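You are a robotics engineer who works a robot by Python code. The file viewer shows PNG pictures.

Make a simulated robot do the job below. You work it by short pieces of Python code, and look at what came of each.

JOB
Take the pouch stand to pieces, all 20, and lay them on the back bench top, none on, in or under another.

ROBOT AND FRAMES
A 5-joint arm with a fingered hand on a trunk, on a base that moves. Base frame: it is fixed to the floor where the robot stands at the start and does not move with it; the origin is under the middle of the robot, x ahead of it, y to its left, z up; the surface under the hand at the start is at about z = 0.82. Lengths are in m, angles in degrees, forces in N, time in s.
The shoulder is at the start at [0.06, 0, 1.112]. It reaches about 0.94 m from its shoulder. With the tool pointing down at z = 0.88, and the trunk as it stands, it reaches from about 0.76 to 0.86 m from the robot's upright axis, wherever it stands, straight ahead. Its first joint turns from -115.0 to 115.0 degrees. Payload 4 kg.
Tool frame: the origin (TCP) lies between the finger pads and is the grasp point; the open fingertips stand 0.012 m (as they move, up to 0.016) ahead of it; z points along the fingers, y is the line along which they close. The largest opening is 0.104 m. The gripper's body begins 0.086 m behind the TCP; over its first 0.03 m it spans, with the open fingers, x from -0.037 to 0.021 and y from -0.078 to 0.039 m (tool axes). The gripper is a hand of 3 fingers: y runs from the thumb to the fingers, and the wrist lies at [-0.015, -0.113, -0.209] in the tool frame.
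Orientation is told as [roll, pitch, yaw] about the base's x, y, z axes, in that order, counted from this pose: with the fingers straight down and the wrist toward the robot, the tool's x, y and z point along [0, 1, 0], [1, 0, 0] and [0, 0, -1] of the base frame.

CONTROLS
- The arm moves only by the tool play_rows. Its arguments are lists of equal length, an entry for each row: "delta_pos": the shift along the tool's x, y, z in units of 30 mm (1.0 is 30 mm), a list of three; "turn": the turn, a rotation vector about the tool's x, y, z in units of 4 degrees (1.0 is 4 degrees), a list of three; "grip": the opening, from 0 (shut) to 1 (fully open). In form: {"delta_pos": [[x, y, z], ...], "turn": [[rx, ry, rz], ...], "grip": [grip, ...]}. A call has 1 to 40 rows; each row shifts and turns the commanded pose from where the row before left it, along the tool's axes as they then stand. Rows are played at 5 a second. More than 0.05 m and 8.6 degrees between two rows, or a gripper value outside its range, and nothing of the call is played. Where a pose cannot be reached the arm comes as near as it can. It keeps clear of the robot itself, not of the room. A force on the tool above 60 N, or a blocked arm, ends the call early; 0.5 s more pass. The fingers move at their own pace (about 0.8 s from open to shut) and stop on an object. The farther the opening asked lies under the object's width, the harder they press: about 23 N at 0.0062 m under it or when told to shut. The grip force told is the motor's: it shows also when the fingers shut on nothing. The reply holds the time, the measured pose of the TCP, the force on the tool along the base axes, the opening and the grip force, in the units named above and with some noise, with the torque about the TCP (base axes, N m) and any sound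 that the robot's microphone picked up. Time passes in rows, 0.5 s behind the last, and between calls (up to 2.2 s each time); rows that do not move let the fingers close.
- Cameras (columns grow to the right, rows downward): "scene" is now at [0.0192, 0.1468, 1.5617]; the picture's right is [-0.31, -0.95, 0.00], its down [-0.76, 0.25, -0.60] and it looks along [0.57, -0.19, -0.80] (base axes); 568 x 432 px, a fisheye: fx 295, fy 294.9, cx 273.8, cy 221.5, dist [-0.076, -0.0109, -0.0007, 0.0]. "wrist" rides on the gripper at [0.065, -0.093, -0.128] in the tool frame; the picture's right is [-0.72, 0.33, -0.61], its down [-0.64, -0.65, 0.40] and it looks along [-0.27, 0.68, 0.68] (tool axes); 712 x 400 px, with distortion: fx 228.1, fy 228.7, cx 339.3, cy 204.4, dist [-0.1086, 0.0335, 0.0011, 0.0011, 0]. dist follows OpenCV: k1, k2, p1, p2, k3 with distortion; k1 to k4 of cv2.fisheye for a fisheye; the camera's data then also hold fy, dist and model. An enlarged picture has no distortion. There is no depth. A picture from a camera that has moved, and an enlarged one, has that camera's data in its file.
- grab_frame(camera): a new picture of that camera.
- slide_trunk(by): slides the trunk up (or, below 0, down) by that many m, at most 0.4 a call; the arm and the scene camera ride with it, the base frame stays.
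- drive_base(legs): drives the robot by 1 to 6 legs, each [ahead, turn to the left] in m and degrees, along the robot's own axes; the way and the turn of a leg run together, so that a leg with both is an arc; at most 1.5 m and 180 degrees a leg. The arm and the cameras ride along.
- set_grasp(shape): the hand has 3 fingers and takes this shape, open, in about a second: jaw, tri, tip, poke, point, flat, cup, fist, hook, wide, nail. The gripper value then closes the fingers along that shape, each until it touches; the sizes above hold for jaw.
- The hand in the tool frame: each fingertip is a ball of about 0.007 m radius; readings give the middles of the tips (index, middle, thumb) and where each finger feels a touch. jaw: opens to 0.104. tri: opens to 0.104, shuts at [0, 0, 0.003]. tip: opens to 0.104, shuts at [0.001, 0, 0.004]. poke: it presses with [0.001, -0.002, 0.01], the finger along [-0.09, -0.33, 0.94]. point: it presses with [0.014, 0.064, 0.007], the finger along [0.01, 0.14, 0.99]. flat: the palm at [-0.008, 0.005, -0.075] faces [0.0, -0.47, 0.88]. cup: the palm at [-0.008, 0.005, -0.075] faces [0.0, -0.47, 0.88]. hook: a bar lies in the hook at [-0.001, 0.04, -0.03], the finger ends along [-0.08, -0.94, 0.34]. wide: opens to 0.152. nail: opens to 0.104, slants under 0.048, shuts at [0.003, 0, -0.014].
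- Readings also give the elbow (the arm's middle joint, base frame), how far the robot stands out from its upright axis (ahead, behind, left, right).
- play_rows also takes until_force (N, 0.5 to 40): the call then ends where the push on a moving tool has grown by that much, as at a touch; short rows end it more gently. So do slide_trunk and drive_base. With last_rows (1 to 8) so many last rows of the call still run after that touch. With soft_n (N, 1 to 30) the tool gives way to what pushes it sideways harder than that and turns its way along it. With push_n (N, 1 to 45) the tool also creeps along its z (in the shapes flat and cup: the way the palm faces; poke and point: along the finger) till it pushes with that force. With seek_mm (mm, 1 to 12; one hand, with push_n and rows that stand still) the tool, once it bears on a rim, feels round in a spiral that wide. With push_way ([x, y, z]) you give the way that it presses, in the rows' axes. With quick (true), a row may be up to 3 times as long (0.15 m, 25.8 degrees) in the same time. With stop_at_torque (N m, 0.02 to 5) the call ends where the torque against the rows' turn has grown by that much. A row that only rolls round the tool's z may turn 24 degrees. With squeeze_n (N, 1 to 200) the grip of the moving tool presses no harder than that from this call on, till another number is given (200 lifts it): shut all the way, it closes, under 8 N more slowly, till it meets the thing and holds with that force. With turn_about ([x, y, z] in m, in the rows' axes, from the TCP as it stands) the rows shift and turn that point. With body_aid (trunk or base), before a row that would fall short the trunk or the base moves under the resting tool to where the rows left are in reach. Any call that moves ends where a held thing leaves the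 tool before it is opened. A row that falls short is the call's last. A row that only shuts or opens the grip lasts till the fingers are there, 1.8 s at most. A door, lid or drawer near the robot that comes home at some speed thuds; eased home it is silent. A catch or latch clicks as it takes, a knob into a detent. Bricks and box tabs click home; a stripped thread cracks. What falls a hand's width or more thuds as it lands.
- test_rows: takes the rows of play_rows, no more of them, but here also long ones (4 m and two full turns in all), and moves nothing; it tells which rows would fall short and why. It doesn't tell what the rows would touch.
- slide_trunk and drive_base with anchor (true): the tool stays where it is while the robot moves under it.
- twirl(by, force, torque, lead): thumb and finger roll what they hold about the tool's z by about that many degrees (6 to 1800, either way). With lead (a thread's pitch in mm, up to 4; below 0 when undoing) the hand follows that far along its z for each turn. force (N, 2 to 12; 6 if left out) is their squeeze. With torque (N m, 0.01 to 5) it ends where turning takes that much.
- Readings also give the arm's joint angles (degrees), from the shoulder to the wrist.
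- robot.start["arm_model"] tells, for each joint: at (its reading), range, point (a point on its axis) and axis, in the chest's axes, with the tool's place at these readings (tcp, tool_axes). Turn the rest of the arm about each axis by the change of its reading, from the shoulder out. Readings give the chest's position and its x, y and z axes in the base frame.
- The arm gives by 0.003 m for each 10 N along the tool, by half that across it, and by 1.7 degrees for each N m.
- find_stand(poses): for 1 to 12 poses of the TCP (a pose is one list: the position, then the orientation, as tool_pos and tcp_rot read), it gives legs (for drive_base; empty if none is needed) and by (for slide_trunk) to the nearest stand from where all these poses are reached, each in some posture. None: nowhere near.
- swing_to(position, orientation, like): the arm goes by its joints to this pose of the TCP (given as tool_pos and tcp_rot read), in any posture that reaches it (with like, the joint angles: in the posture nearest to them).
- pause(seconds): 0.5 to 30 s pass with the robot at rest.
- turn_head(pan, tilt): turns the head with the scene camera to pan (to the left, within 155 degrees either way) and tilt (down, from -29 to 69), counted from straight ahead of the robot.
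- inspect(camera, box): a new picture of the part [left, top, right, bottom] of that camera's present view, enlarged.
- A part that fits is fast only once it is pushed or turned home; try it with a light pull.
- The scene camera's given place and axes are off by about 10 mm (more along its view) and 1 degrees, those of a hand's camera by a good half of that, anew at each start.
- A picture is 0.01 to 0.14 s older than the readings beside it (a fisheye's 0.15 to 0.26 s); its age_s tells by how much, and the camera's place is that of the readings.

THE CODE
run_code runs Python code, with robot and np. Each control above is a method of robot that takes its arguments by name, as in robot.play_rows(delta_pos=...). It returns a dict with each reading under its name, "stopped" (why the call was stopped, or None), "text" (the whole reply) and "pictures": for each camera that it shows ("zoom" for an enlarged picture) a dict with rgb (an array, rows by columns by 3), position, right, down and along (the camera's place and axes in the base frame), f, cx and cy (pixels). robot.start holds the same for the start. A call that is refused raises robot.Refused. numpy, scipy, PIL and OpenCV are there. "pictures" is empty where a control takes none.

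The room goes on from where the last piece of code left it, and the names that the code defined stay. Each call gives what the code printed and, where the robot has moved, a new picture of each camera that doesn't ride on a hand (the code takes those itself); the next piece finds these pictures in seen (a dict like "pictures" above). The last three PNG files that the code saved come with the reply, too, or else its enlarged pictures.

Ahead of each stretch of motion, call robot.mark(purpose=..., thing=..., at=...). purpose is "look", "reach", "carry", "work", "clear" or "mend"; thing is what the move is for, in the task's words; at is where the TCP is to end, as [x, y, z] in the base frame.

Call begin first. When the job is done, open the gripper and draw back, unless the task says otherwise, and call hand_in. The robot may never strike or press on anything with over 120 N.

Request:
begin()

```text
The code runs in /workdir/runs/start0.
time_s: 0.0
tool_pos: [0.3659, 0.2358, 1.3383]
tcp_rot: [0.4, 0.2, 34.7]
ft_force: [0.1, 0.7, -0.5]
torque: [0.0, 0.02, -0.01]
width: 0.1036
gripper_force: 0.0
shape: jaw
fingertips: [[0.0054, 0.0583, 0.0027], [-0.0114, 0.0597, 0.0045], [0.0, -0.0585, 0.0019]]
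joint angles: [-35.4, -17.8, 0.0, 96.9, 0.0, 64.1, 0.8]
elbow: [0.002, -0.0394, 1.4473]
trunk travel left (down, up): [-0.625, 0.365]
robot x, y, heading: [-0.0052, 0.001, -0.0]
stands out: [0.44, 0.286, 0.326, 0.326]
chest position: [-0.001, 0.0008, 1.1124]
chest axes: [[1.0, 0.0, 0.0], [0.0, 1.0, -0.0001], [0.0, 0.0001, 1.0]]
head pan, tilt: [-18.3, 52.8]
at 0 s; pictures: scene
```

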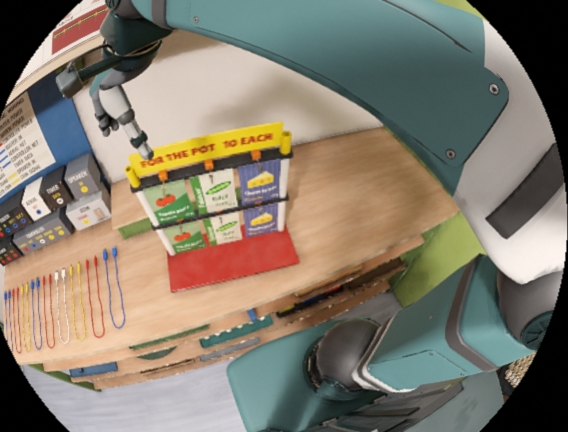

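```python
import json
print({k:v for k,v in robot.start.items() if k not in('pictures',)})
p=robot.start['pictures']['scene']
print({k:v for k,v in p.items() if k!='rgb'})
r=robot.inspect(camera='scene',box=[110,100,320,300])
print(r['text'])
print({k:v for k,v in r['pictures']['zoom'].items() if k!='rgb'}, r['pictures']['zoom']['rgb'].shape)
print(dir(robot))
```

```text
{'stopped': None, 'text': 'time_s: 0.0\ntool_pos: [0.3659, 0.2358, 1.3383]\ntcp_rot: [0.4, 0.2, 34.7]\nft_force: [0.1, 0.7, -0.5]\ntorque: [0.0, 0.02, -0.01]\nwidth: 0.1036\ngripper_force: 0.0\nshape: jaw\nfingertips: [[0.0054, 0.0583, 0.0027], [-0.0114, 0.0597, 0.0045], [0.0, -0.0585, 0.0019]]\njoint angles: [-35.4, -17.8, 0.0, 96.9, 0.0, 64.1, 0.8]\nelbow: [0.002, -0.0394, 1.4473]\ntrunk travel left (down, up): [-0.625, 0.365]\nrobot x, y, heading: [-0.0052, 0.001, -0.0]\nstands out: [0.44, 0.286, 0.326, 0.326]\nchest position: [-0.001, 0.0008, 1.1124]\nchest axes: [[1.0, 0.0, 0.0], [0.0, 1.0, -0.0001], [0.0, 0.0001, 1.0]]\nhead pan, tilt: [-18.3, 52.8]', 'time_s': 0.0, 'tool_pos': [0.3659, 0.2358, 1.3383], 'tcp_rot': [0.4, 0.2, 34.7], 'ft_force': [0.1, 0.7, -0.5], 'torque': [0.0, 0.02, -0.01], 'width': 0.1036, 'gripper_force': 0.0, 'shape': 'jaw', 'fingertips': [[0.0054, 0.0583, 0.0027], [-0.0114, 0.0597, 0.0045], [0.0, -0.0585, 0.0019]], 'joint angles': [-35.4, -17.8, 0.0, 96.9, 0.0, 64.1, 0.8], 'elbow': [0.002, -0.0394, 1.4473], 'trunk travel left (down, up)': [-0.625, 0.365], 'robot x, y, heading': [-0.0052, 0.001, -0.0], 'stands out': [0.44, 0.286, 0.326, 0.326], 'chest position': [-0.001, 0.0008, 1.1124], 'chest axes': [[1.0, 0.0, 0.0], [0.0, 1.0, -0.0001], [0.0, 0.0001, 1.0]], 'head pan, tilt': [-18.3, 52.8], 'arm_model': {'at': [-35.35, -17.76, 0.0, 96.87, 0.0, 64.1, 0.79], 'range': [[-112.0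, 112.0], [-18.0, 155.0], [0.0, 0.0], [2.0, 147.0], [0.0, 0.0], [-115.0, 115.0], [-172.0, 172.0]], 'point': [[0.06, -0.0001, -0.0999], [0.06, -0.0001, 0.0001], [0.0347, -0.0181, 0.097], [0.0046, -0.0395, 0.3347], [0.0897, 0.0209, 0.3928], [0.2829, 0.1579, 0.4384], [0.3171, 0.1822, 0.3823]], 'axis': [[0.0, 0.0001, -1.0], [-0.5786, 0.8156, 0.0001], [0.0, 0.0, 0.0], [-0.5786, 0.8156, 0.0001], [0.0, 0.0, 0.0], [-0.5786, 0.8156, 0.0001], [0.4885, 0.3466, -0.8008]], 'slides': [False, False, False, False, False, False, False], 'tcp': [0.3659, 0.236, 0.2289], 'tool_axes': [[-0.5696, 0.8219, 0.0083], [0.8219, 0.5696, -0.0036], [-0.0077, 0.0048, -1.0]]}}
{'position': array([0.0192, 0.1468, 1.5617]), 'right': array([-3.145e-01, -9.492e-01,  1.000e-04]), 'down': array([-0.7565,  0.2506, -0.6041]), 'along': array([ 0.5734, -0.1901, -0.7969]), 'f': 295.0, 'cx': 273.8, 'cy': 221.5, 'fy': 294.9, 'dist': array([-0.076 , -0.0109, -0.0007,  0.    ]), 'model': 'fisheye', 'age_s': 0.2}
2.19 times; it has an f, cx and cy of its own
{'position': array([0.0192, 0.1468, 1.5617]), 'right': array([-3.145e-01, -9.492e-01,  1.000e-04]), 'down': array([-0.7565,  0.2506, -0.6041]), 'along': array([ 0.5734, -0.1901, -0.7969]), 'f': 646.9, 'cx': 457.4, 'cy': 350.2, 'age_s': 0.2} (568, 568, 3)
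['Refused', '__class__', '__delattr__', '__dict__', '__dir__', '__doc__', '__eq__', '__firstlineno__', '__format__', '__ge__', '__getattr__', '__getattribute__', '__getstate__', '__gt__', '__hash__', '__init__', '__init_subclass__', '__le__', '__lt__', '__module__', '__ne__', '__new__', '__reduce__', '__reduce_ex__', '__repr__', '__setattr__', '__sizeof__', '__static_attributes__', '__str__', '__subclasshook__', '__weakref__', '_answer', '_n', 'start']
at 0 s; pictures: 002_zoom.png
```

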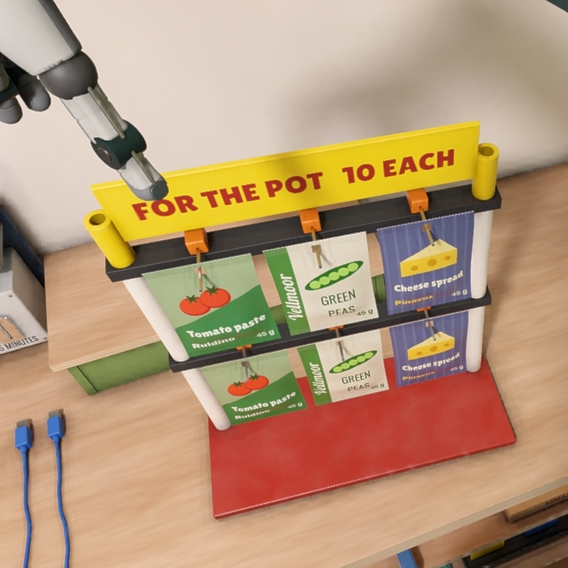

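```python
from PIL import Image
import cv2
def save(img,name): Image.fromarray(img).save(name)
Z={}
for n,b in dict(a=[118,140,190,212],b=[240,115,312,187],c=[140,205,212,277]).items():
    r=robot.inspect(camera='scene',box=b); Z[n]=r['pictures']['zoom']; print(r['text'])
```

```text
5.81 times; it has an f, cx and cy of its own
7.18 times; it has an f, cx and cy of its own
6.59 times; it has an f, cx and cy of its own
at 0 s; pictures: 003_zoom.png, 004_zoom.png, 005_zoom.png
```

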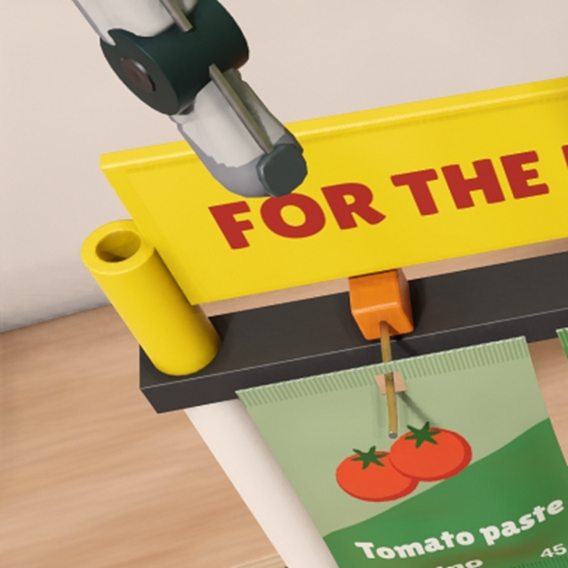

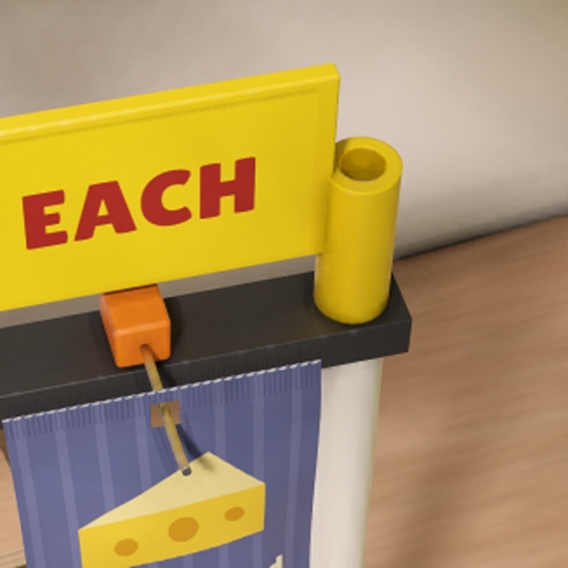

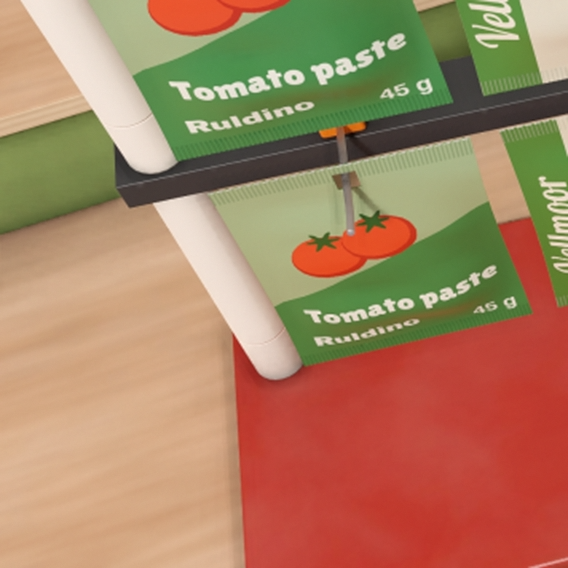

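```python
r=robot.grab_frame(camera='wrist'); w0=r['pictures']['wrist']; print({k:v for k,v in w0.items() if k!='rgb'})
save(cv2.resize(w0['rgb'],None,fx=2,fy=2,interpolation=cv2.INTER_CUBIC),'w.png')
r=robot.inspect(camera='scene',box=[0,0,568,432]); z0=r['pictures']['zoom']; save(z0['rgb'],'z.png')
r=robot.grab_frame(camera='scene'); s0=r['pictures']['scene']
save(cv2.resize(s0['rgb'],None,fx=2.5,fy=2.5,interpolation=cv2.INTER_CUBIC),'s.png')
```

```text
{'position': array([0.2541, 0.2376, 1.4716]), 'right': array([ 0.6816, -0.4091,  0.6067]), 'down': array([-0.1758, -0.8963, -0.407 ]), 'along': array([ 0.7103,  0.1708, -0.6829]), 'f': 228.1, 'cx': 339.3, 'cy': 204.4, 'fy': 228.7, 'dist': array([-0.1086,  0.0335,  0.0011,  0.0011,  0.    ]), 'model': 'radial', 'age_s': 0.034}
at 0 s; pictures: w.png, z.png, s.png
```

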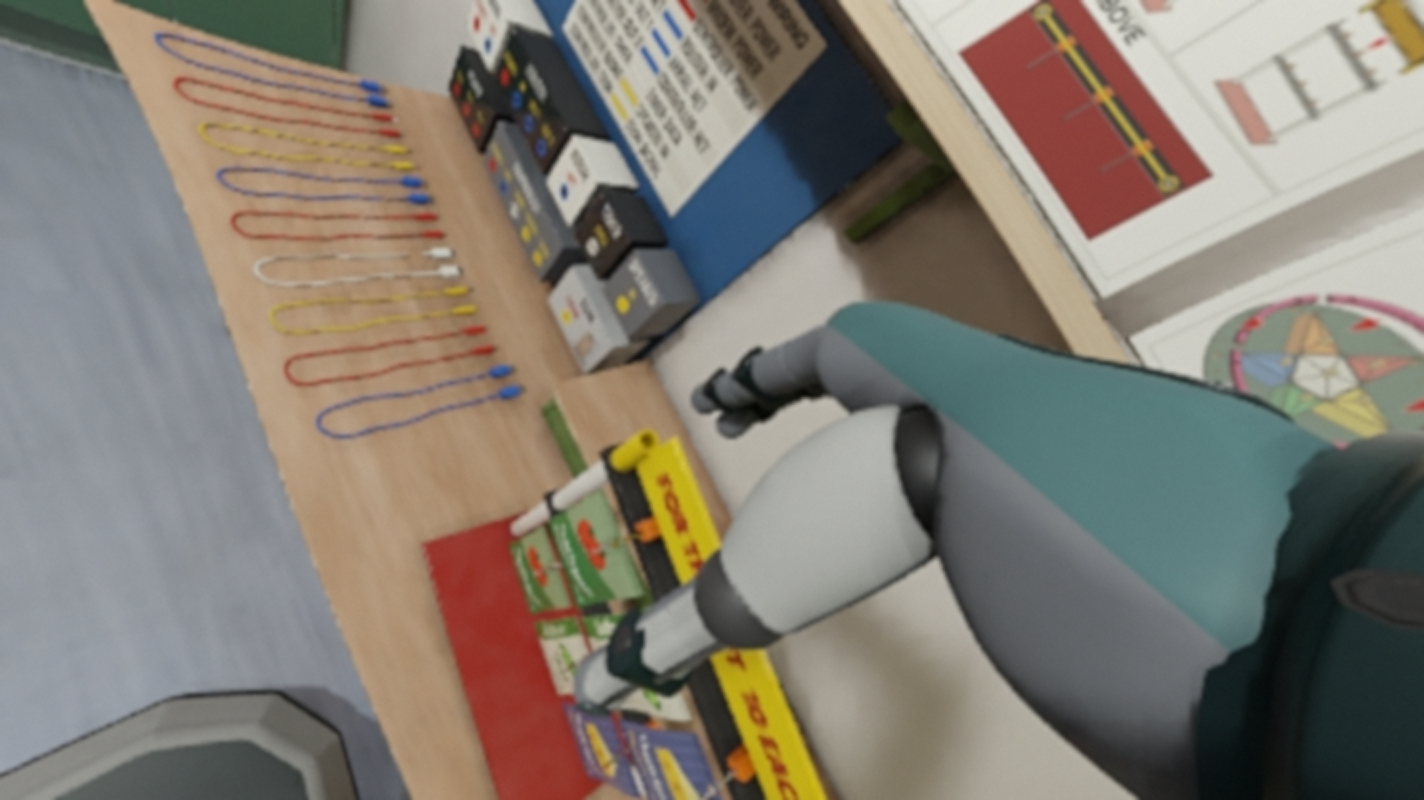

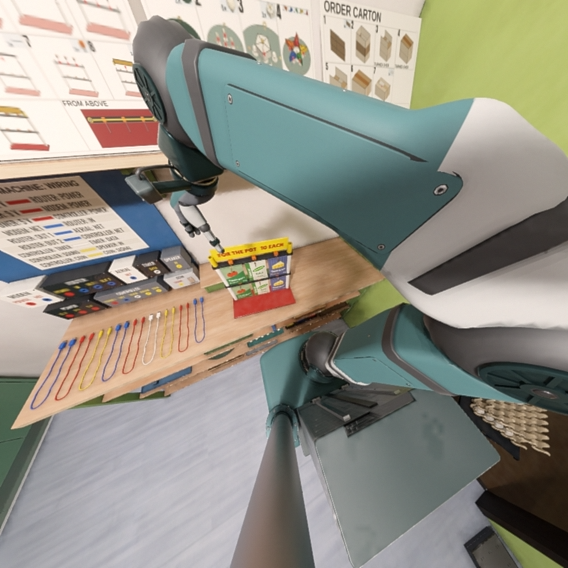

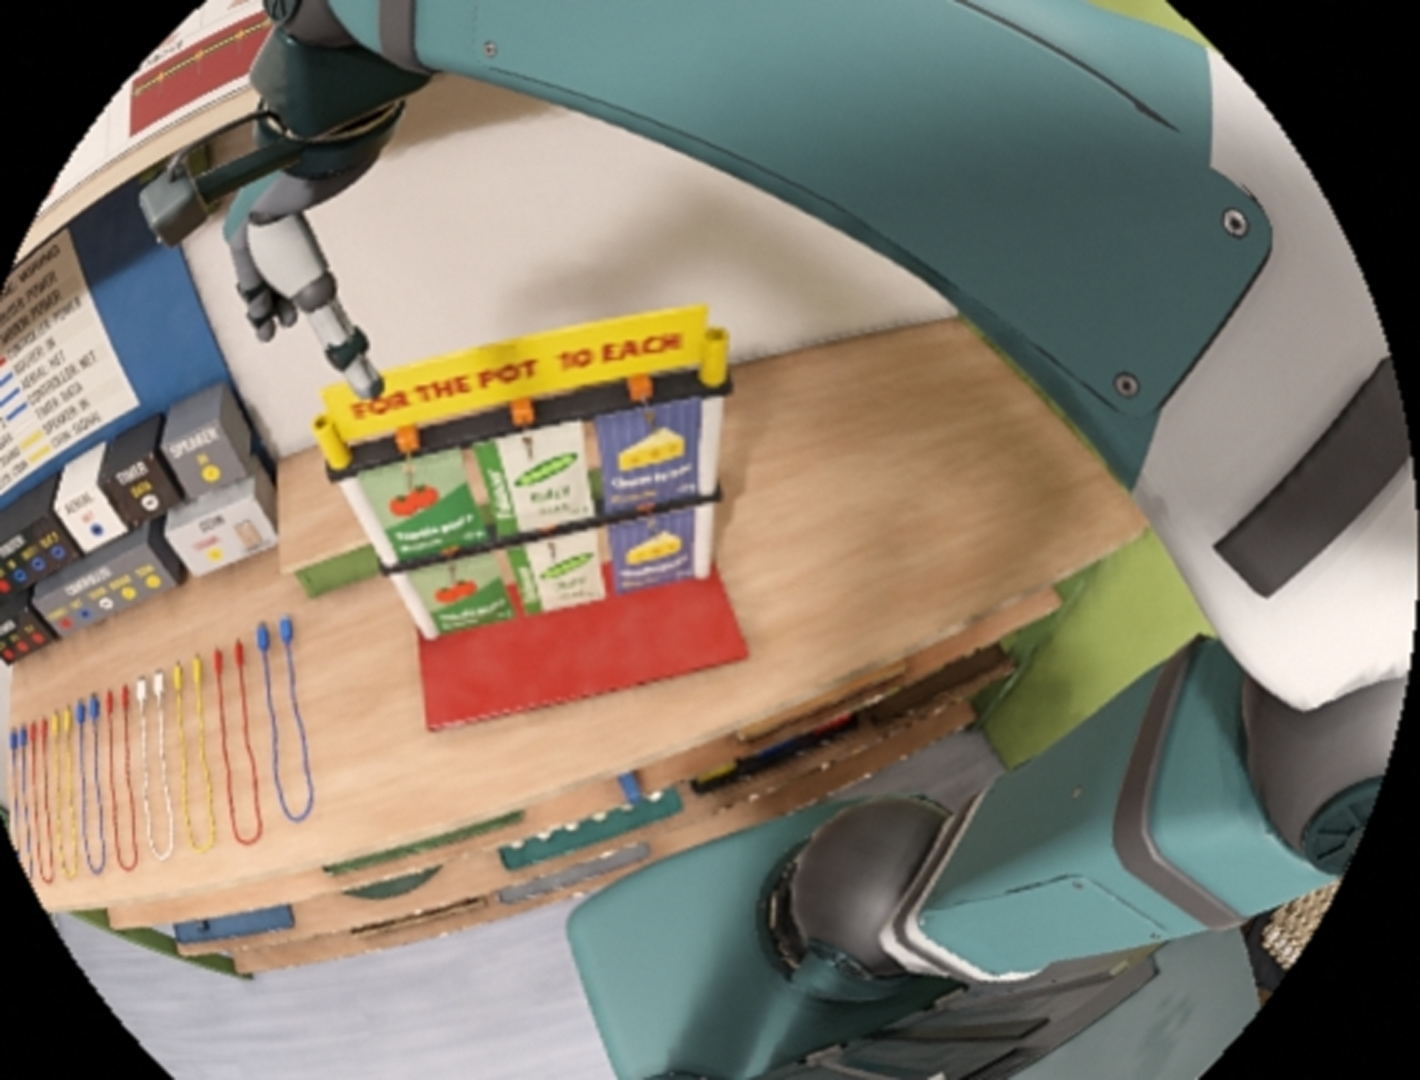

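```python
robot.mark(purpose='look',thing='the build sheet of the pouch stand and the back bench',at=[0.366,0.236,1.338])
r=robot.turn_head(pan=25,tilt=15); print(r['text'])
r=robot.grab_frame(camera='scene'); s1=r['pictures']['scene']
save(cv2.resize(s1['rgb'],None,fx=2.5,fy=2.5,interpolation=cv2.INTER_CUBIC),'s.png')
```

```text
time_s: 1.5
tool_pos: [0.3659, 0.2358, 1.3383]
tcp_rot: [0.4, 0.2, 34.7]
ft_force: [-0.1, 1.0, -0.2]
torque: [0.02, 0.0, 0.02]
width: 0.1036
gripper_force: 0.1
shape: jaw
fingertips: [[0.0054, 0.0583, 0.0027], [-0.0114, 0.0597, 0.0045], [0.0, -0.0585, 0.0019]]
joint angles: [-35.4, -17.8, 0.0, 96.9, 0.0, 64.1, 0.8]
elbow: [0.002, -0.0394, 1.4473]
trunk travel left (down, up): [-0.625, 0.365]
robot x, y, heading: [-0.0052, 0.001, -0.0]
stands out: [0.44, 0.286, 0.326, 0.326]
chest position: [-0.001, 0.0008, 1.1124]
chest axes: [[1.0, 0.0, 0.0], [0.0, 1.0, -0.0001], [0.0, 0.0001, 1.0]]
head pan, tilt: [25.0, 15.1]
at 2 s; pictures: scene, s.png
```

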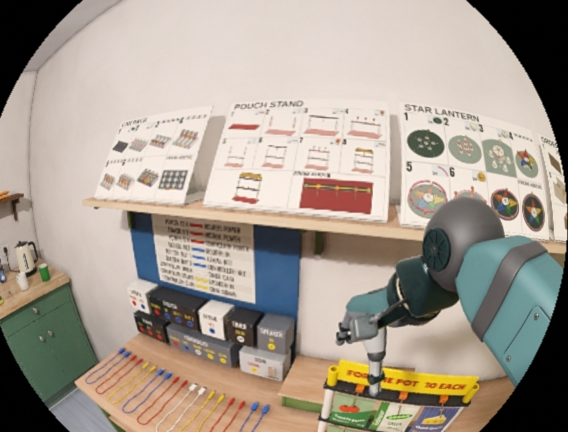

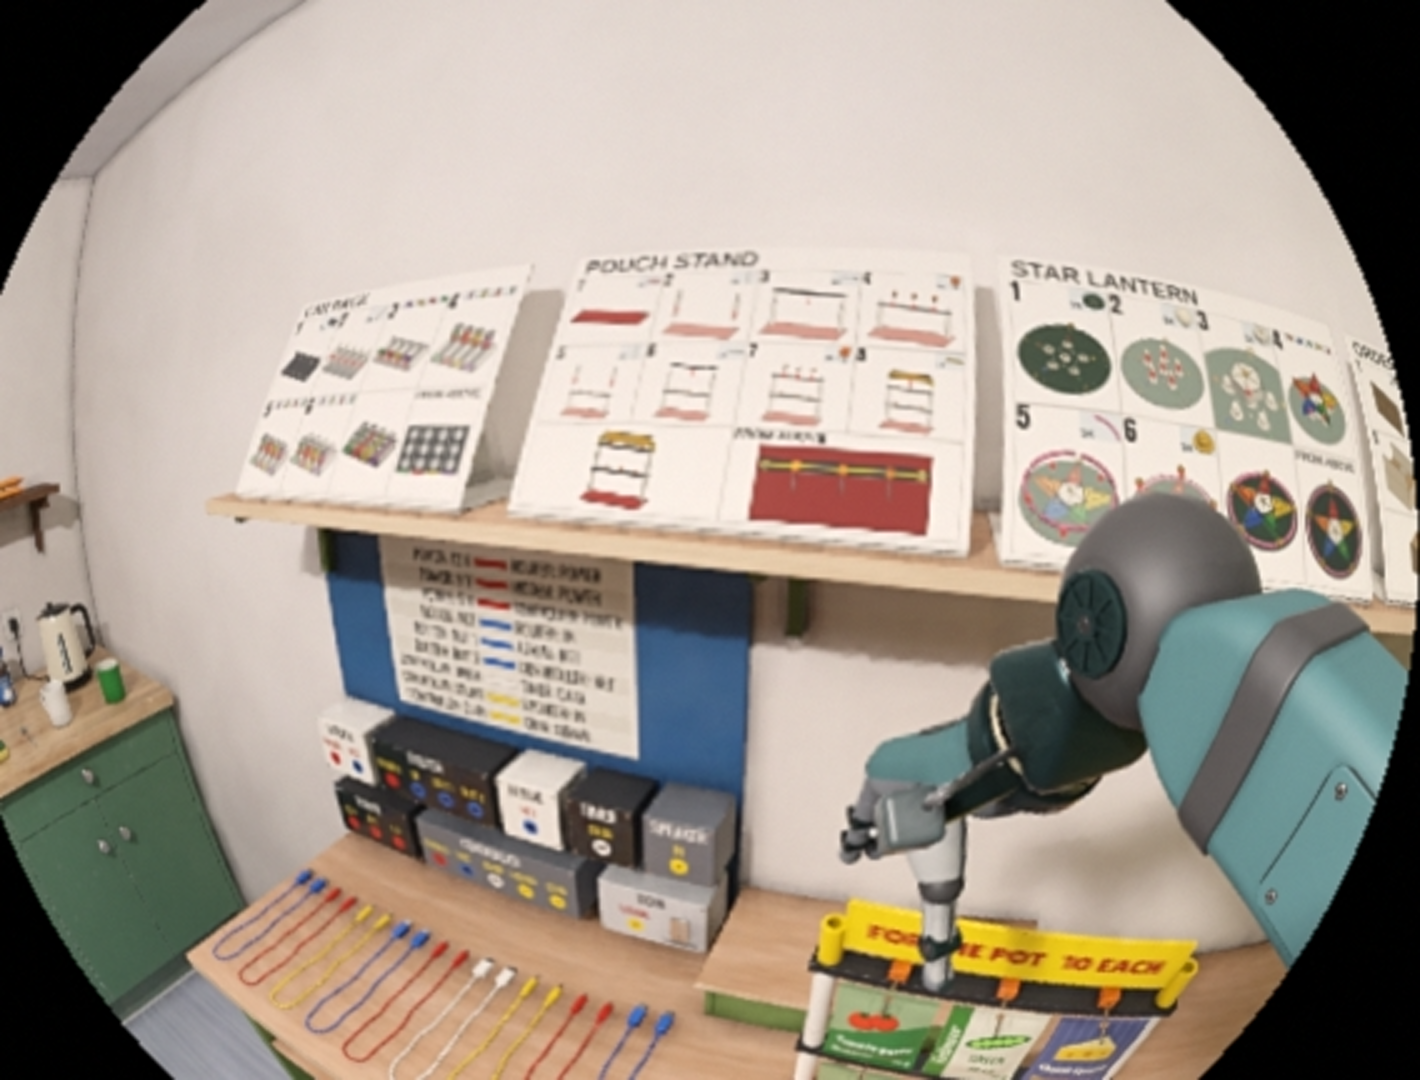

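```python
for n,b in dict(a=[222,98,308,184],b=[300,98,392,190],c=[200,160,300,220]).items():
    r=robot.inspect(camera='scene',box=b); Z[n]=r['pictures']['zoom']; print(r['text'])
```

```text
5.82 times; it has an f, cx and cy of its own
5.03 times; it has an f, cx and cy of its own
5.47 times; it has an f, cx and cy of its own
at 2 s; pictures: 012_zoom.png, 013_zoom.png, 014_zoom.png
```

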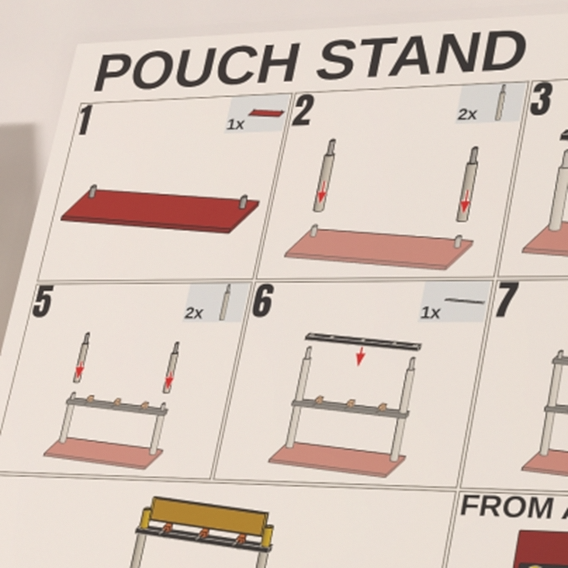

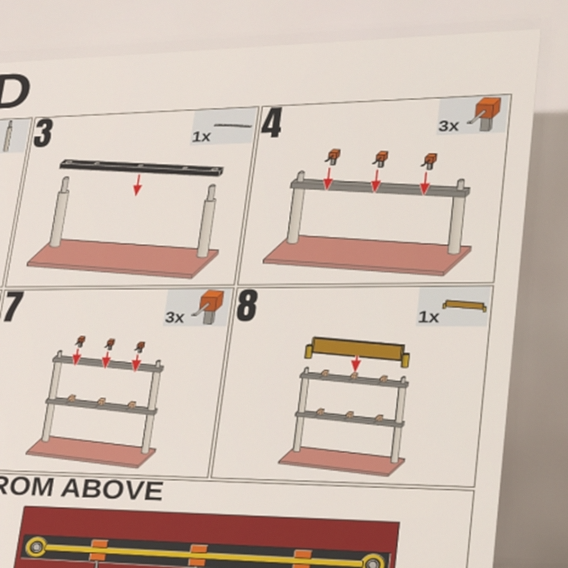

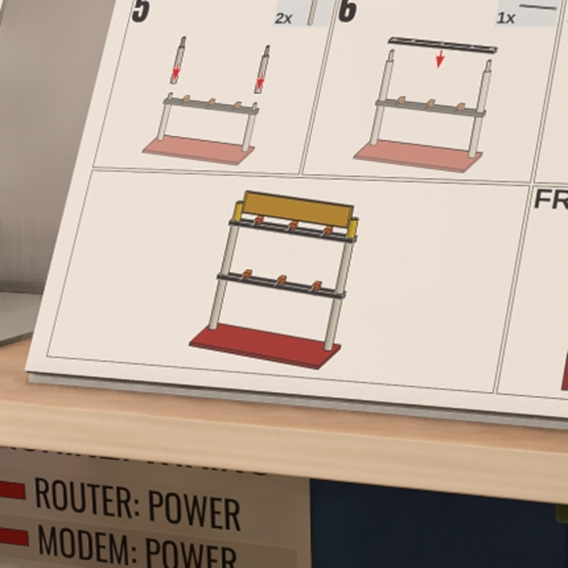

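```python
for n,b in dict(a=[340,100,392,145],b=[295,165,380,220],c=[315,350,485,432]).items():
    r=robot.inspect(camera='scene',box=b); Z[n]=r['pictures']['zoom']; print(r['text'])
zc1=Z['c']
```

```text
7.18 times; it has an f, cx and cy of its own
6.11 times; it has an f, cx and cy of its own
0.97 times; it has an f, cx and cy of its own
at 2 s; pictures: 015_zoom.png, 016_zoom.png, 017_zoom.png
```

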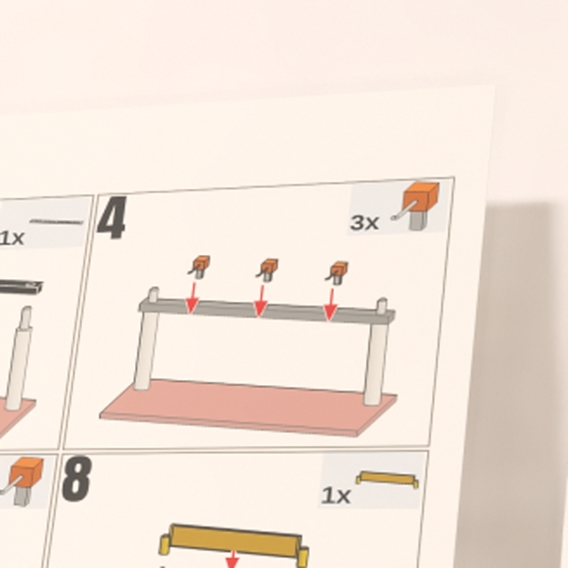

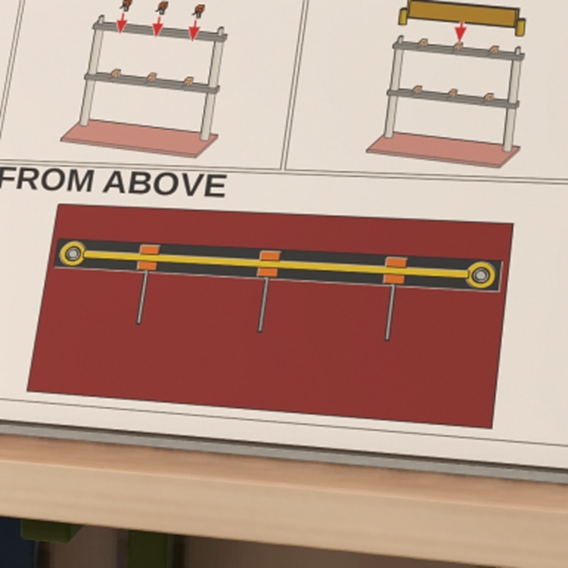

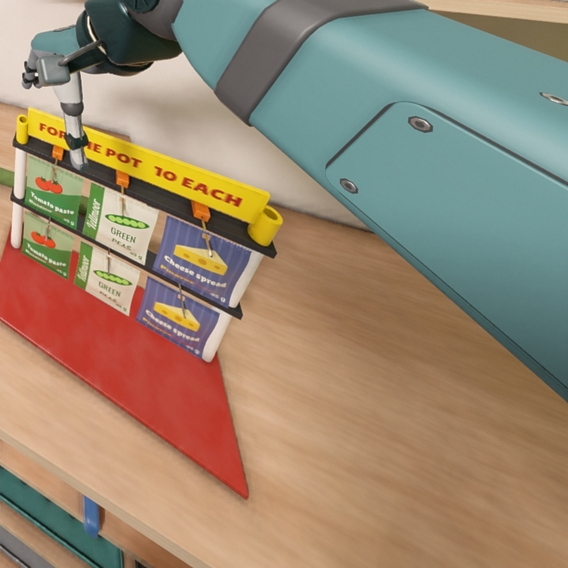

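```python
print({k:v for k,v in s1.items() if k!='rgb'})
robot.mark(purpose='look',thing='the back bench',at=[0.366,0.236,1.338])
r=robot.turn_head(pan=140,tilt=25)
r=robot.grab_frame(camera='scene'); s2=r['pictures']['scene']
save(cv2.resize(s2['rgb'],None,fx=2,fy=2,interpolation=cv2.INTER_CUBIC),'s2.png')
print({k:v for k,v in s2.items() if k!='rgb'})
```

```text
{'position': array([0.0379, 0.2188, 1.6272]), 'right': array([ 4.233e-01, -9.060e-01,  1.000e-04]), 'down': array([-0.2356, -0.1102, -0.9656]), 'along': array([ 0.8748,  0.4087, -0.2601]), 'f': 295.0, 'cx': 273.8, 'cy': 221.5, 'fy': 294.9, 'dist': array([-0.076 , -0.0109, -0.0007,  0.    ]), 'model': 'fisheye', 'age_s': 0.205}
{'position': array([-0.141 ,  0.2411,  1.6086]), 'right': array([ 6.428e-01,  7.660e-01, -1.000e-04]), 'down': array([ 0.3239, -0.2719, -0.9062]), 'along': array([-0.6942,  0.5825, -0.4229]), 'f': 295.0, 'cx': 273.8, 'cy': 221.5, 'fy': 294.9, 'dist': array([-0.076 , -0.0109, -0.0007,  0.    ]), 'model': 'fisheye', 'age_s': 0.186}
at 4 s; pictures: scene, s2.png
```

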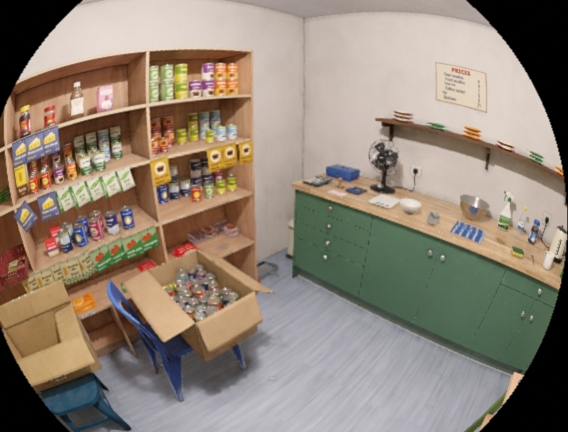

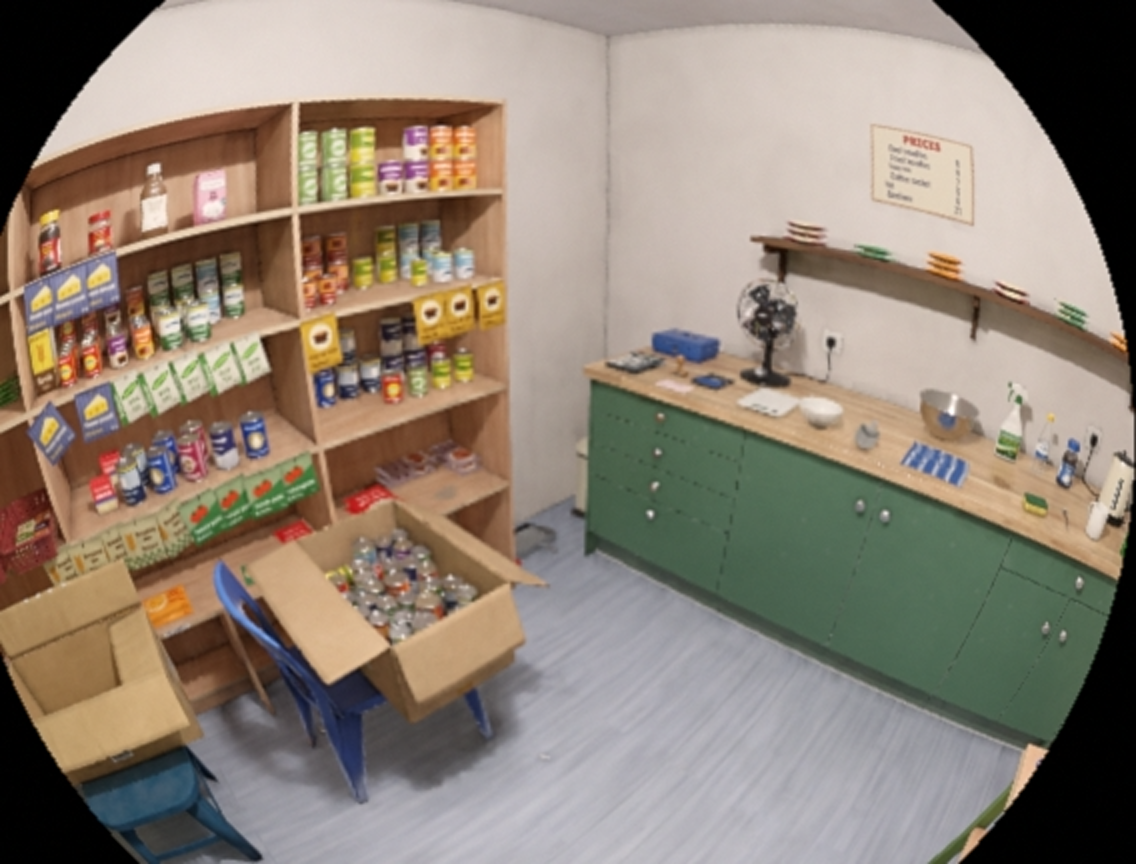

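```python
r=robot.turn_head(pan=-115,tilt=30)
r=robot.grab_frame(camera='scene'); s3=r['pictures']['scene']
save(cv2.resize(s3['rgb'],None,fx=2,fy=2,interpolation=cv2.INTER_CUBIC),'s2.png')
print({k:v for k,v in s3.items() if k!='rgb'})
```

```text
{'position': array([-0.1037,  0.0793,  1.5993]), 'right': array([-9.063e-01,  4.227e-01, -1.000e-04]), 'down': array([ 0.2119,  0.4543, -0.8653]), 'along': array([-0.3657, -0.7842, -0.5013]), 'f': 295.0, 'cx': 273.8, 'cy': 221.5, 'fy': 294.9, 'dist': array([-0.076 , -0.0109, -0.0007,  0.    ]), 'model': 'fisheye', 'age_s': 0.203}
at 8 s; pictures: scene, s2.png
```

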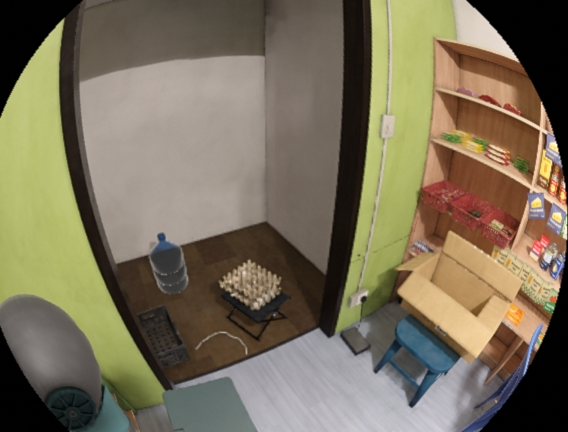

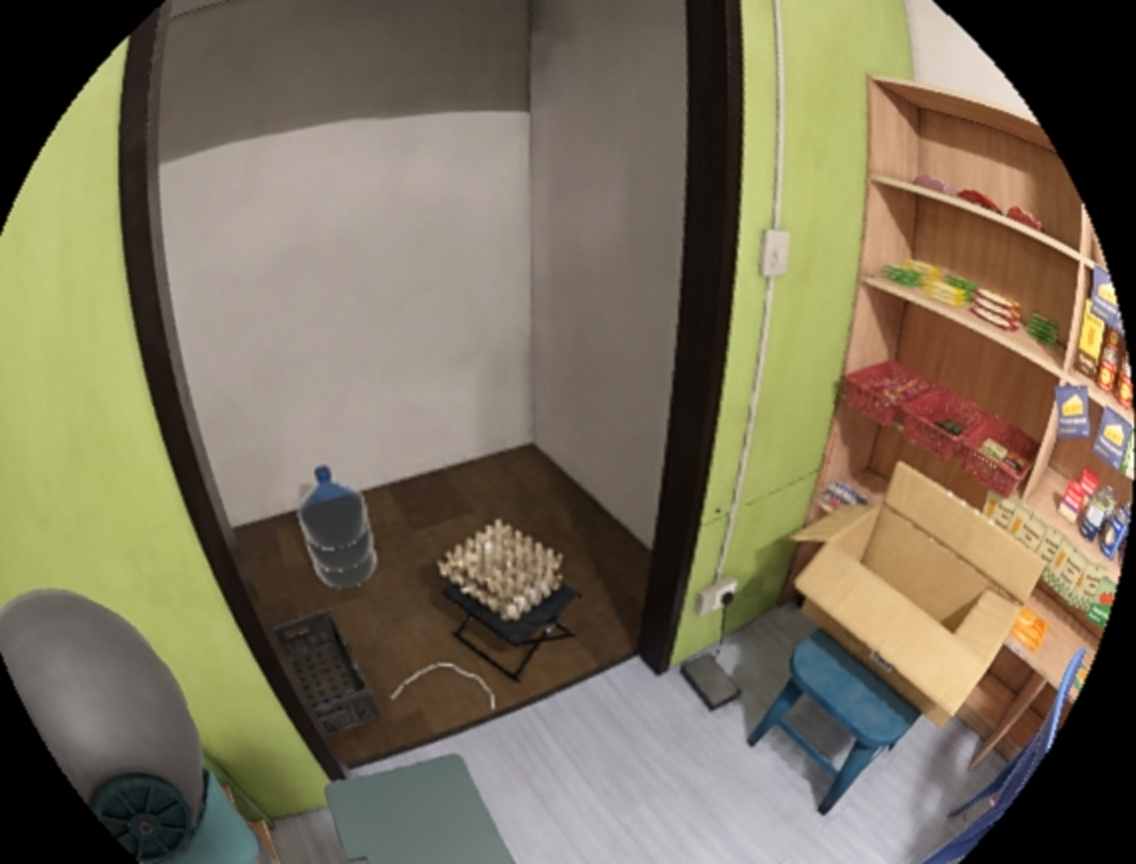

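```python
robot.mark(purpose='look',thing='the pouch stand',at=[0.366,0.236,1.338])
r=robot.turn_head(pan=-12,tilt=48)
r=robot.grab_frame(camera='scene'); s4=r['pictures']['scene']
def ray(p,u,v):
    x=(u-p['cx'])/p['f']; y=(v-p['cy'])/p.get('fy',p['f'])
    m=p.get('model')
    if m=='fisheye':
        td=np.hypot(x,y); k=p['dist']; t=td
        for i in range(30): t=td/(1+k[0]*t**2+k[1]*t**4+k[2]*t**6+k[3]*t**8)
        d=np.array([x/max(td,1e-9)*np.sin(t),y/max(td,1e-9)*np.sin(t),np.cos(t)])
    elif m=='radial':
        q=cv2.undistortPointsIter(np.array([[[x,y]]],float),np.eye(3),np.array(p['dist'],float),None,None,(3,100,1e-9))[0,0]
        d=np.array([q[0],q[1],1])
    else: d=np.array([x,y,1])
    d=d[0]*np.array(p['right'])+d[1]*np.array(p['down'])+d[2]*np.array(p['along'])
    return np.array(p['position']),d/np.linalg.norm(d)
def proj(p,X):
    X=np.atleast_2d(np.array(X,float))-p['position']
    c=np.stack([X@p['right'],X@p['down'],X@p['along']],1)
    m=p.get('model')
    if m=='fisheye':
        rr=np.hypot(c[:,0],c[:,1]); t=np.arctan2(rr,c[:,2]); k=p['dist']
        td=t*(1+k[0]*t**2+k[1]*t**4+k[2]*t**6+k[3]*t**8); x=c[:,0]/rr*td; y=c[:,1]/rr*td
    else:
        x=c[:,0]/c[:,2]; y=c[:,1]/c[:,2]
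        if m=='radial':
            k1,k2,p1,p2,k3=p['dist']; r2=x*x+y*y; g=1+k1*r2+k2*r2**2+k3*r2**3
            x,y=x*g+2*p1*x*y+p2*(r2+2*x*x), y*g+p1*(r2+2*y*y)+2*p2*x*y
    return np.stack([x*p['f']+p['cx'],y*p.get('fy',p['f'])+p['cy']],1)
def onz(p,u,v,z):
    o,d=ray(p,u,v); return o+d*(z-o[2])/d[2]
def onplane(p,u,v,P,n):
    o,d=ray(p,u,v); return o+d*((np.array(P)-o)@n)/(d@n)
def tri(obs):
    A=np.zeros((3,3));b=np.zeros(3);R=[]
    for p,u,v in obs:
        o,d=ray(p,u,v); M=np.eye(3)-np.outer(d,d); A+=M;b+=M@o;R.append((o,M))
    X=np.linalg.solve(A,b); return X,[float(np.linalg.norm(M@(X-o))) for o,M in R]
np.set_printoptions(precision=4,suppress=True)
print({k:v for k,v in s4.items() if k!='rgb'})
r=robot.inspect(camera='scene',box=[140,130,340,330]); z4=r['pictures']['zoom']
save(cv2.resize(z4['rgb'],None,fx=2,fy=2,interpolation=cv2.INTER_CUBIC),'z4.png')
save(cv2.resize(s4['rgb'],None,fx=2.5,fy=2.5,interpolation=cv2.INTER_CUBIC),'s.png')
```

```text
{'position': array([0.0269, 0.1547, 1.5689]), 'right': array([-0.2069, -0.9784,  0.0001]), 'down': array([-0.7278,  0.1539, -0.6683]), 'along': array([ 0.6538, -0.1384, -0.7439]), 'f': 295.0, 'cx': 273.8, 'cy': 221.5, 'fy': 294.9, 'dist': array([-0.076 , -0.0109, -0.0007,  0.    ]), 'model': 'fisheye', 'age_s': 0.21}
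at 10 s; pictures: scene, z4.png, s.png
```

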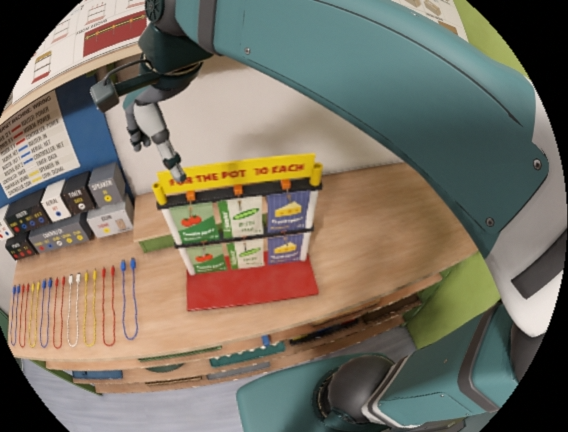

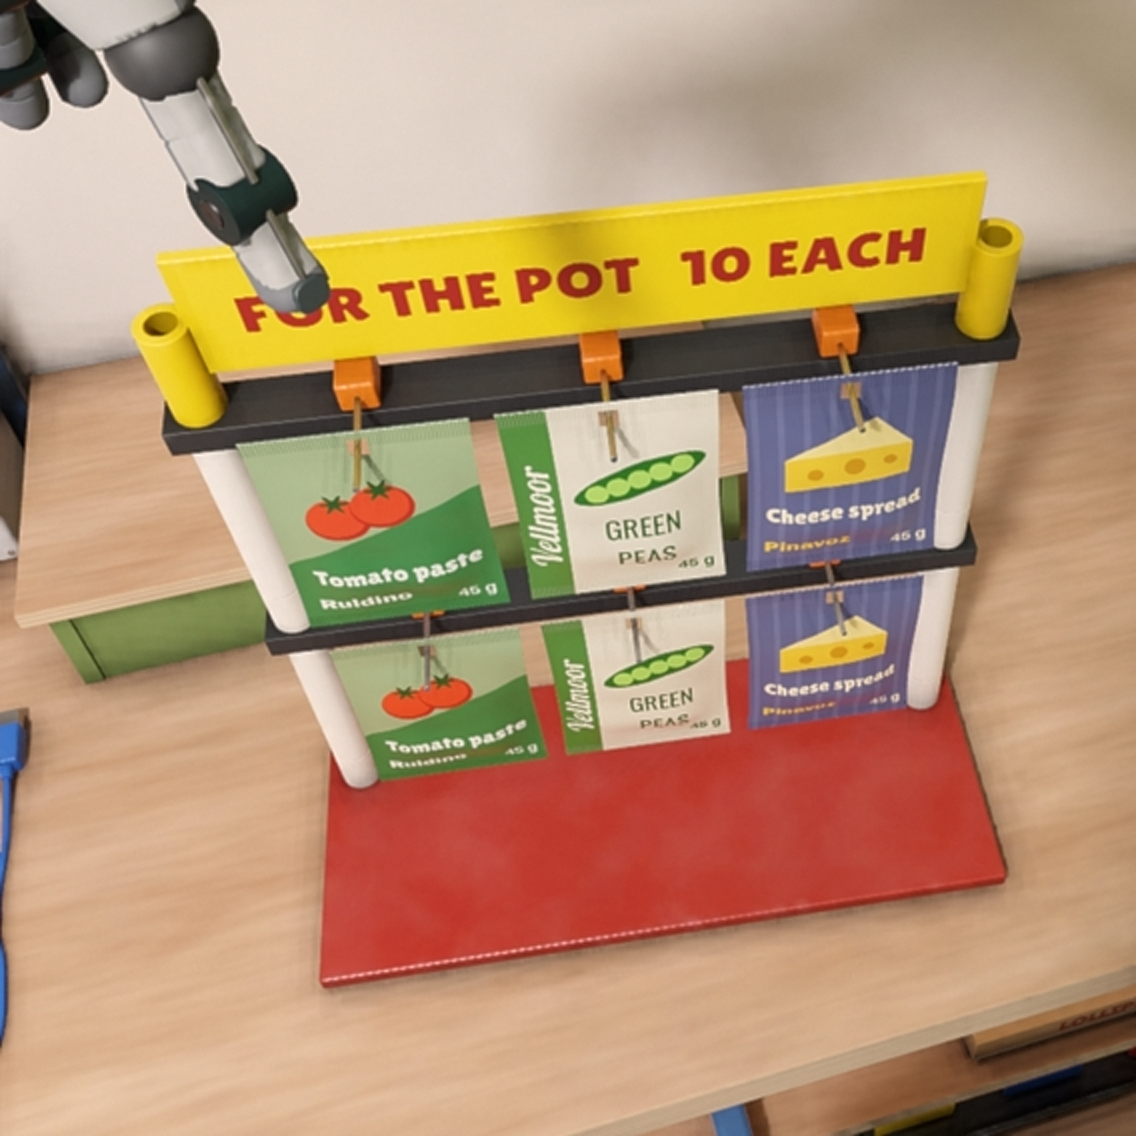

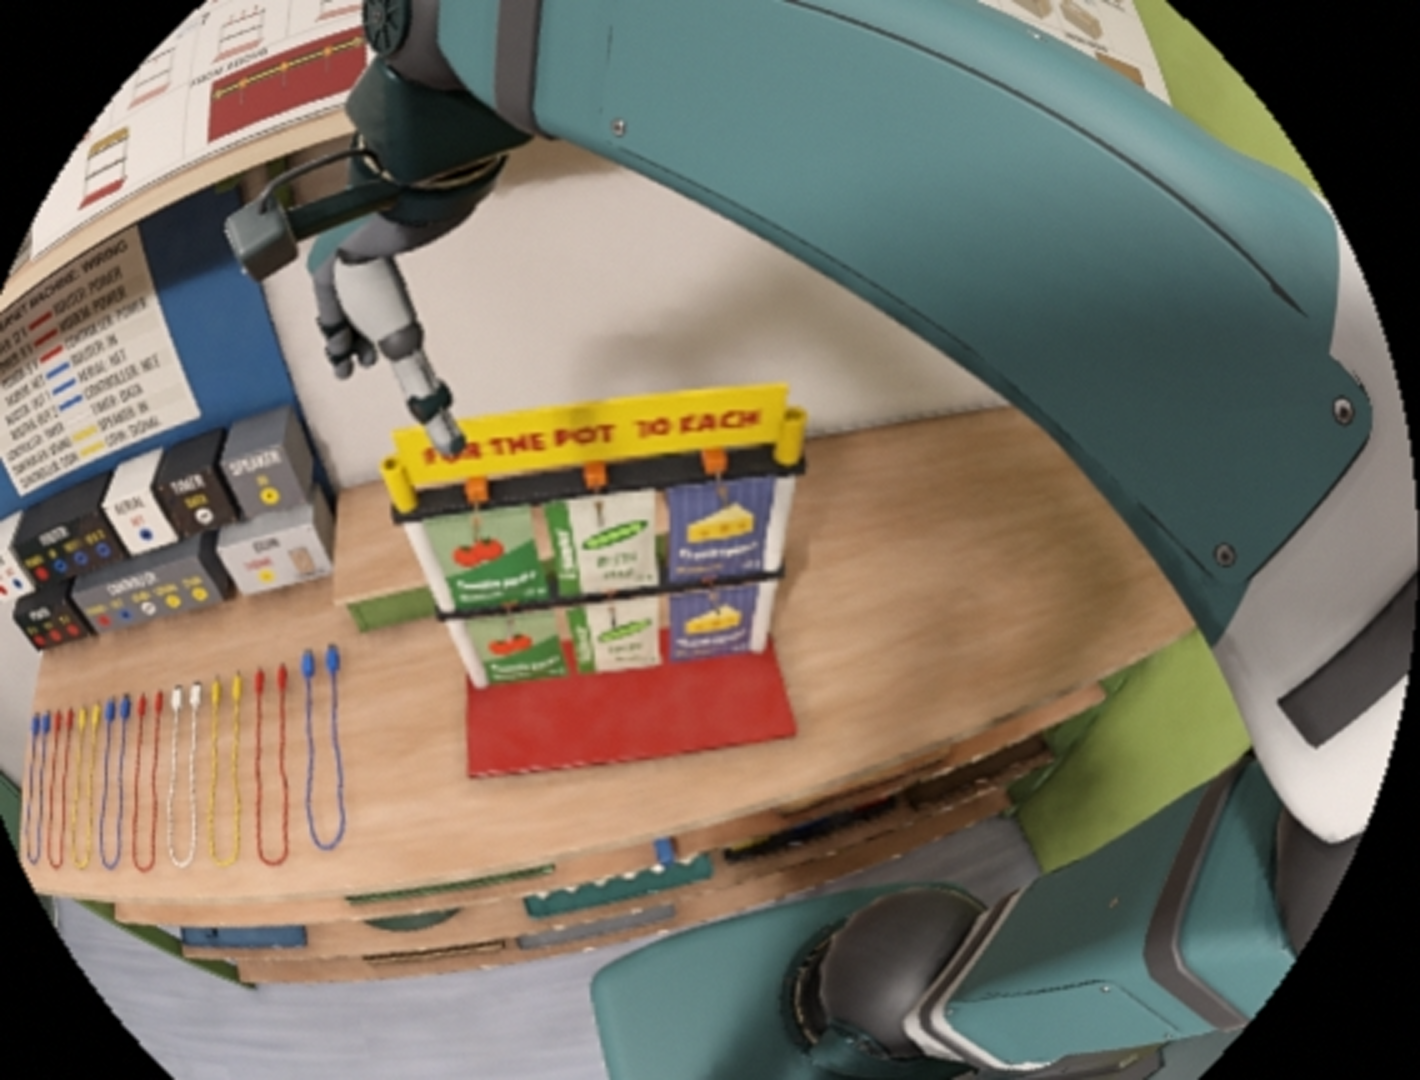

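```python
def U(x,k): return (x+0.5)/k-0.5
def z4p(u,v): return (z4,U(u,2),U(v,2))
def s4p(u,v): return (s4,U(u,2.5),U(v,2.5))
def w0p(u,v): return (w0,U(u,2),U(v,2))
for n,(u,v) in dict(bFL=(320,981),bFR=(1006,875),postL=(361,775),postR=(922,698)).items(): print(n,onz(*z4p(u,v),0.83))
for n,(u,v) in dict(edge1=(60,897),edge2=(500,850),edge3=(900,760),edgeR=(1196,632),back1=(810,440),backR=(1005,405),cable=(343,830),cabletop=(335,645),riserfoot=(360,632)).items(): print(n,onz(*s4p(u,v),0.82))
print('base FL',tri([z4p(320,981),w0p(424,543)]))
print('sleeveL top',tri([z4p(160,323),w0p(646,440)]))
print('hook L',tri([z4p(357,385),w0p(647,530)]))
print('hook R',tri([z4p(836,330),w0p(740,765)]))
print('hdr corner',tri([z4p(158,255),w0p(676,437)]))
print('riser',tri([z4p(17,612),w0p(553,385)]))
for n in (np.array([-0.015,-0.113,-0.209]),): print(n)
```

```text
bFL [0.3985 0.3253 0.83  ]
bFR [ 0.382  -0.0528  0.83  ]
postL [0.5235 0.3015 0.83  ]
postR [ 0.5078 -0.0393  0.83  ]
edge1 [0.2159 1.048  0.82  ]
edge2 [0.3068 0.2998 0.82  ]
edge3 [ 0.3215 -0.1612  0.82  ]
edgeR [ 0.3604 -0.7325  0.82  ]
back1 [ 0.8883 -0.2352  0.82  ]
backR [ 0.9326 -0.6567  0.82  ]
cable [0.3478 0.4913 0.82  ]
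cabletop [0.6219 0.5139 0.82  ]
riserfoot [0.6381 0.4759 0.82  ]
base FL (array([0.391 , 0.316 , 0.8486]), [0.0053514103173783875, 0.005351410317378467])
sleeveL top (array([0.4536, 0.2838, 1.2374]), [0.0031961881970772794, 0.0031961881970775075])
hook L (array([0.4592, 0.2265, 1.1912]), [0.002224741758427283, 0.0022247417584271663])
hook R (array([0.4657, 0.0373, 1.1755]), [0.0017501471113307839, 0.0017501471113306989])
hdr corner (array([0.4476, 0.2739, 1.2708]), [0.003397803850528444, 0.0033978038505285127])
riser (array([0.5818, 0.4503, 0.9558]), [0.00582195620931342, 0.005821956209313291])
[-0.015 -0.113 -0.209]
at 10 s; pictures: none, as the robot has not moved
```

```python
from PIL import ImageDraw
def show(p,name,k=2,pts=None,segs=None,grid=True):
    im=Image.fromarray(cv2.resize(p['rgb'],None,fx=k,fy=k,interpolation=cv2.INTER_CUBIC)); d=ImageDraw.Draw(im)
    if grid:
        for x in range(0,im.size[0],100): d.line([(x,0),(x,8)],fill=(0,0,0)); d.text((x+2,8),str(x),fill=(0,0,0))
        for y in range(0,im.size[1],100): d.line([(0,y),(8,y)],fill=(0,0,0)); d.text((10,y),str(y),fill=(0,0,0))
    if pts is not None:
        for q in proj(p,pts):
            x,y=(q+0.5)*k-0.5; d.ellipse([x-3,y-3,x+3,y+3],outline=(0,255,255))
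    if segs is not None:
        for a,b in segs:
            L=np.linspace(a,b,8)
            if ((L-p['position'])@p['along']).min()<0.02: continue
            q=(proj(p,L)+0.5)*k-0.5; d.line([tuple(t) for t in q],fill=(0,255,255))
    im.save(name)
def zoom(cam,box): return robot.inspect(camera=cam,box=[int(b) for b in box])['pictures']['zoom']
zA=zoom('scene',[148,160,238,250]); zB=zoom('scene',[240,145,330,235]); zC=zoom('scene',[170,230,260,320])
show(zA,'a.png');show(zB,'b.png');show(zC,'c.png')
```

```text
at 10 s; pictures: a.png, b.png, c.png
```

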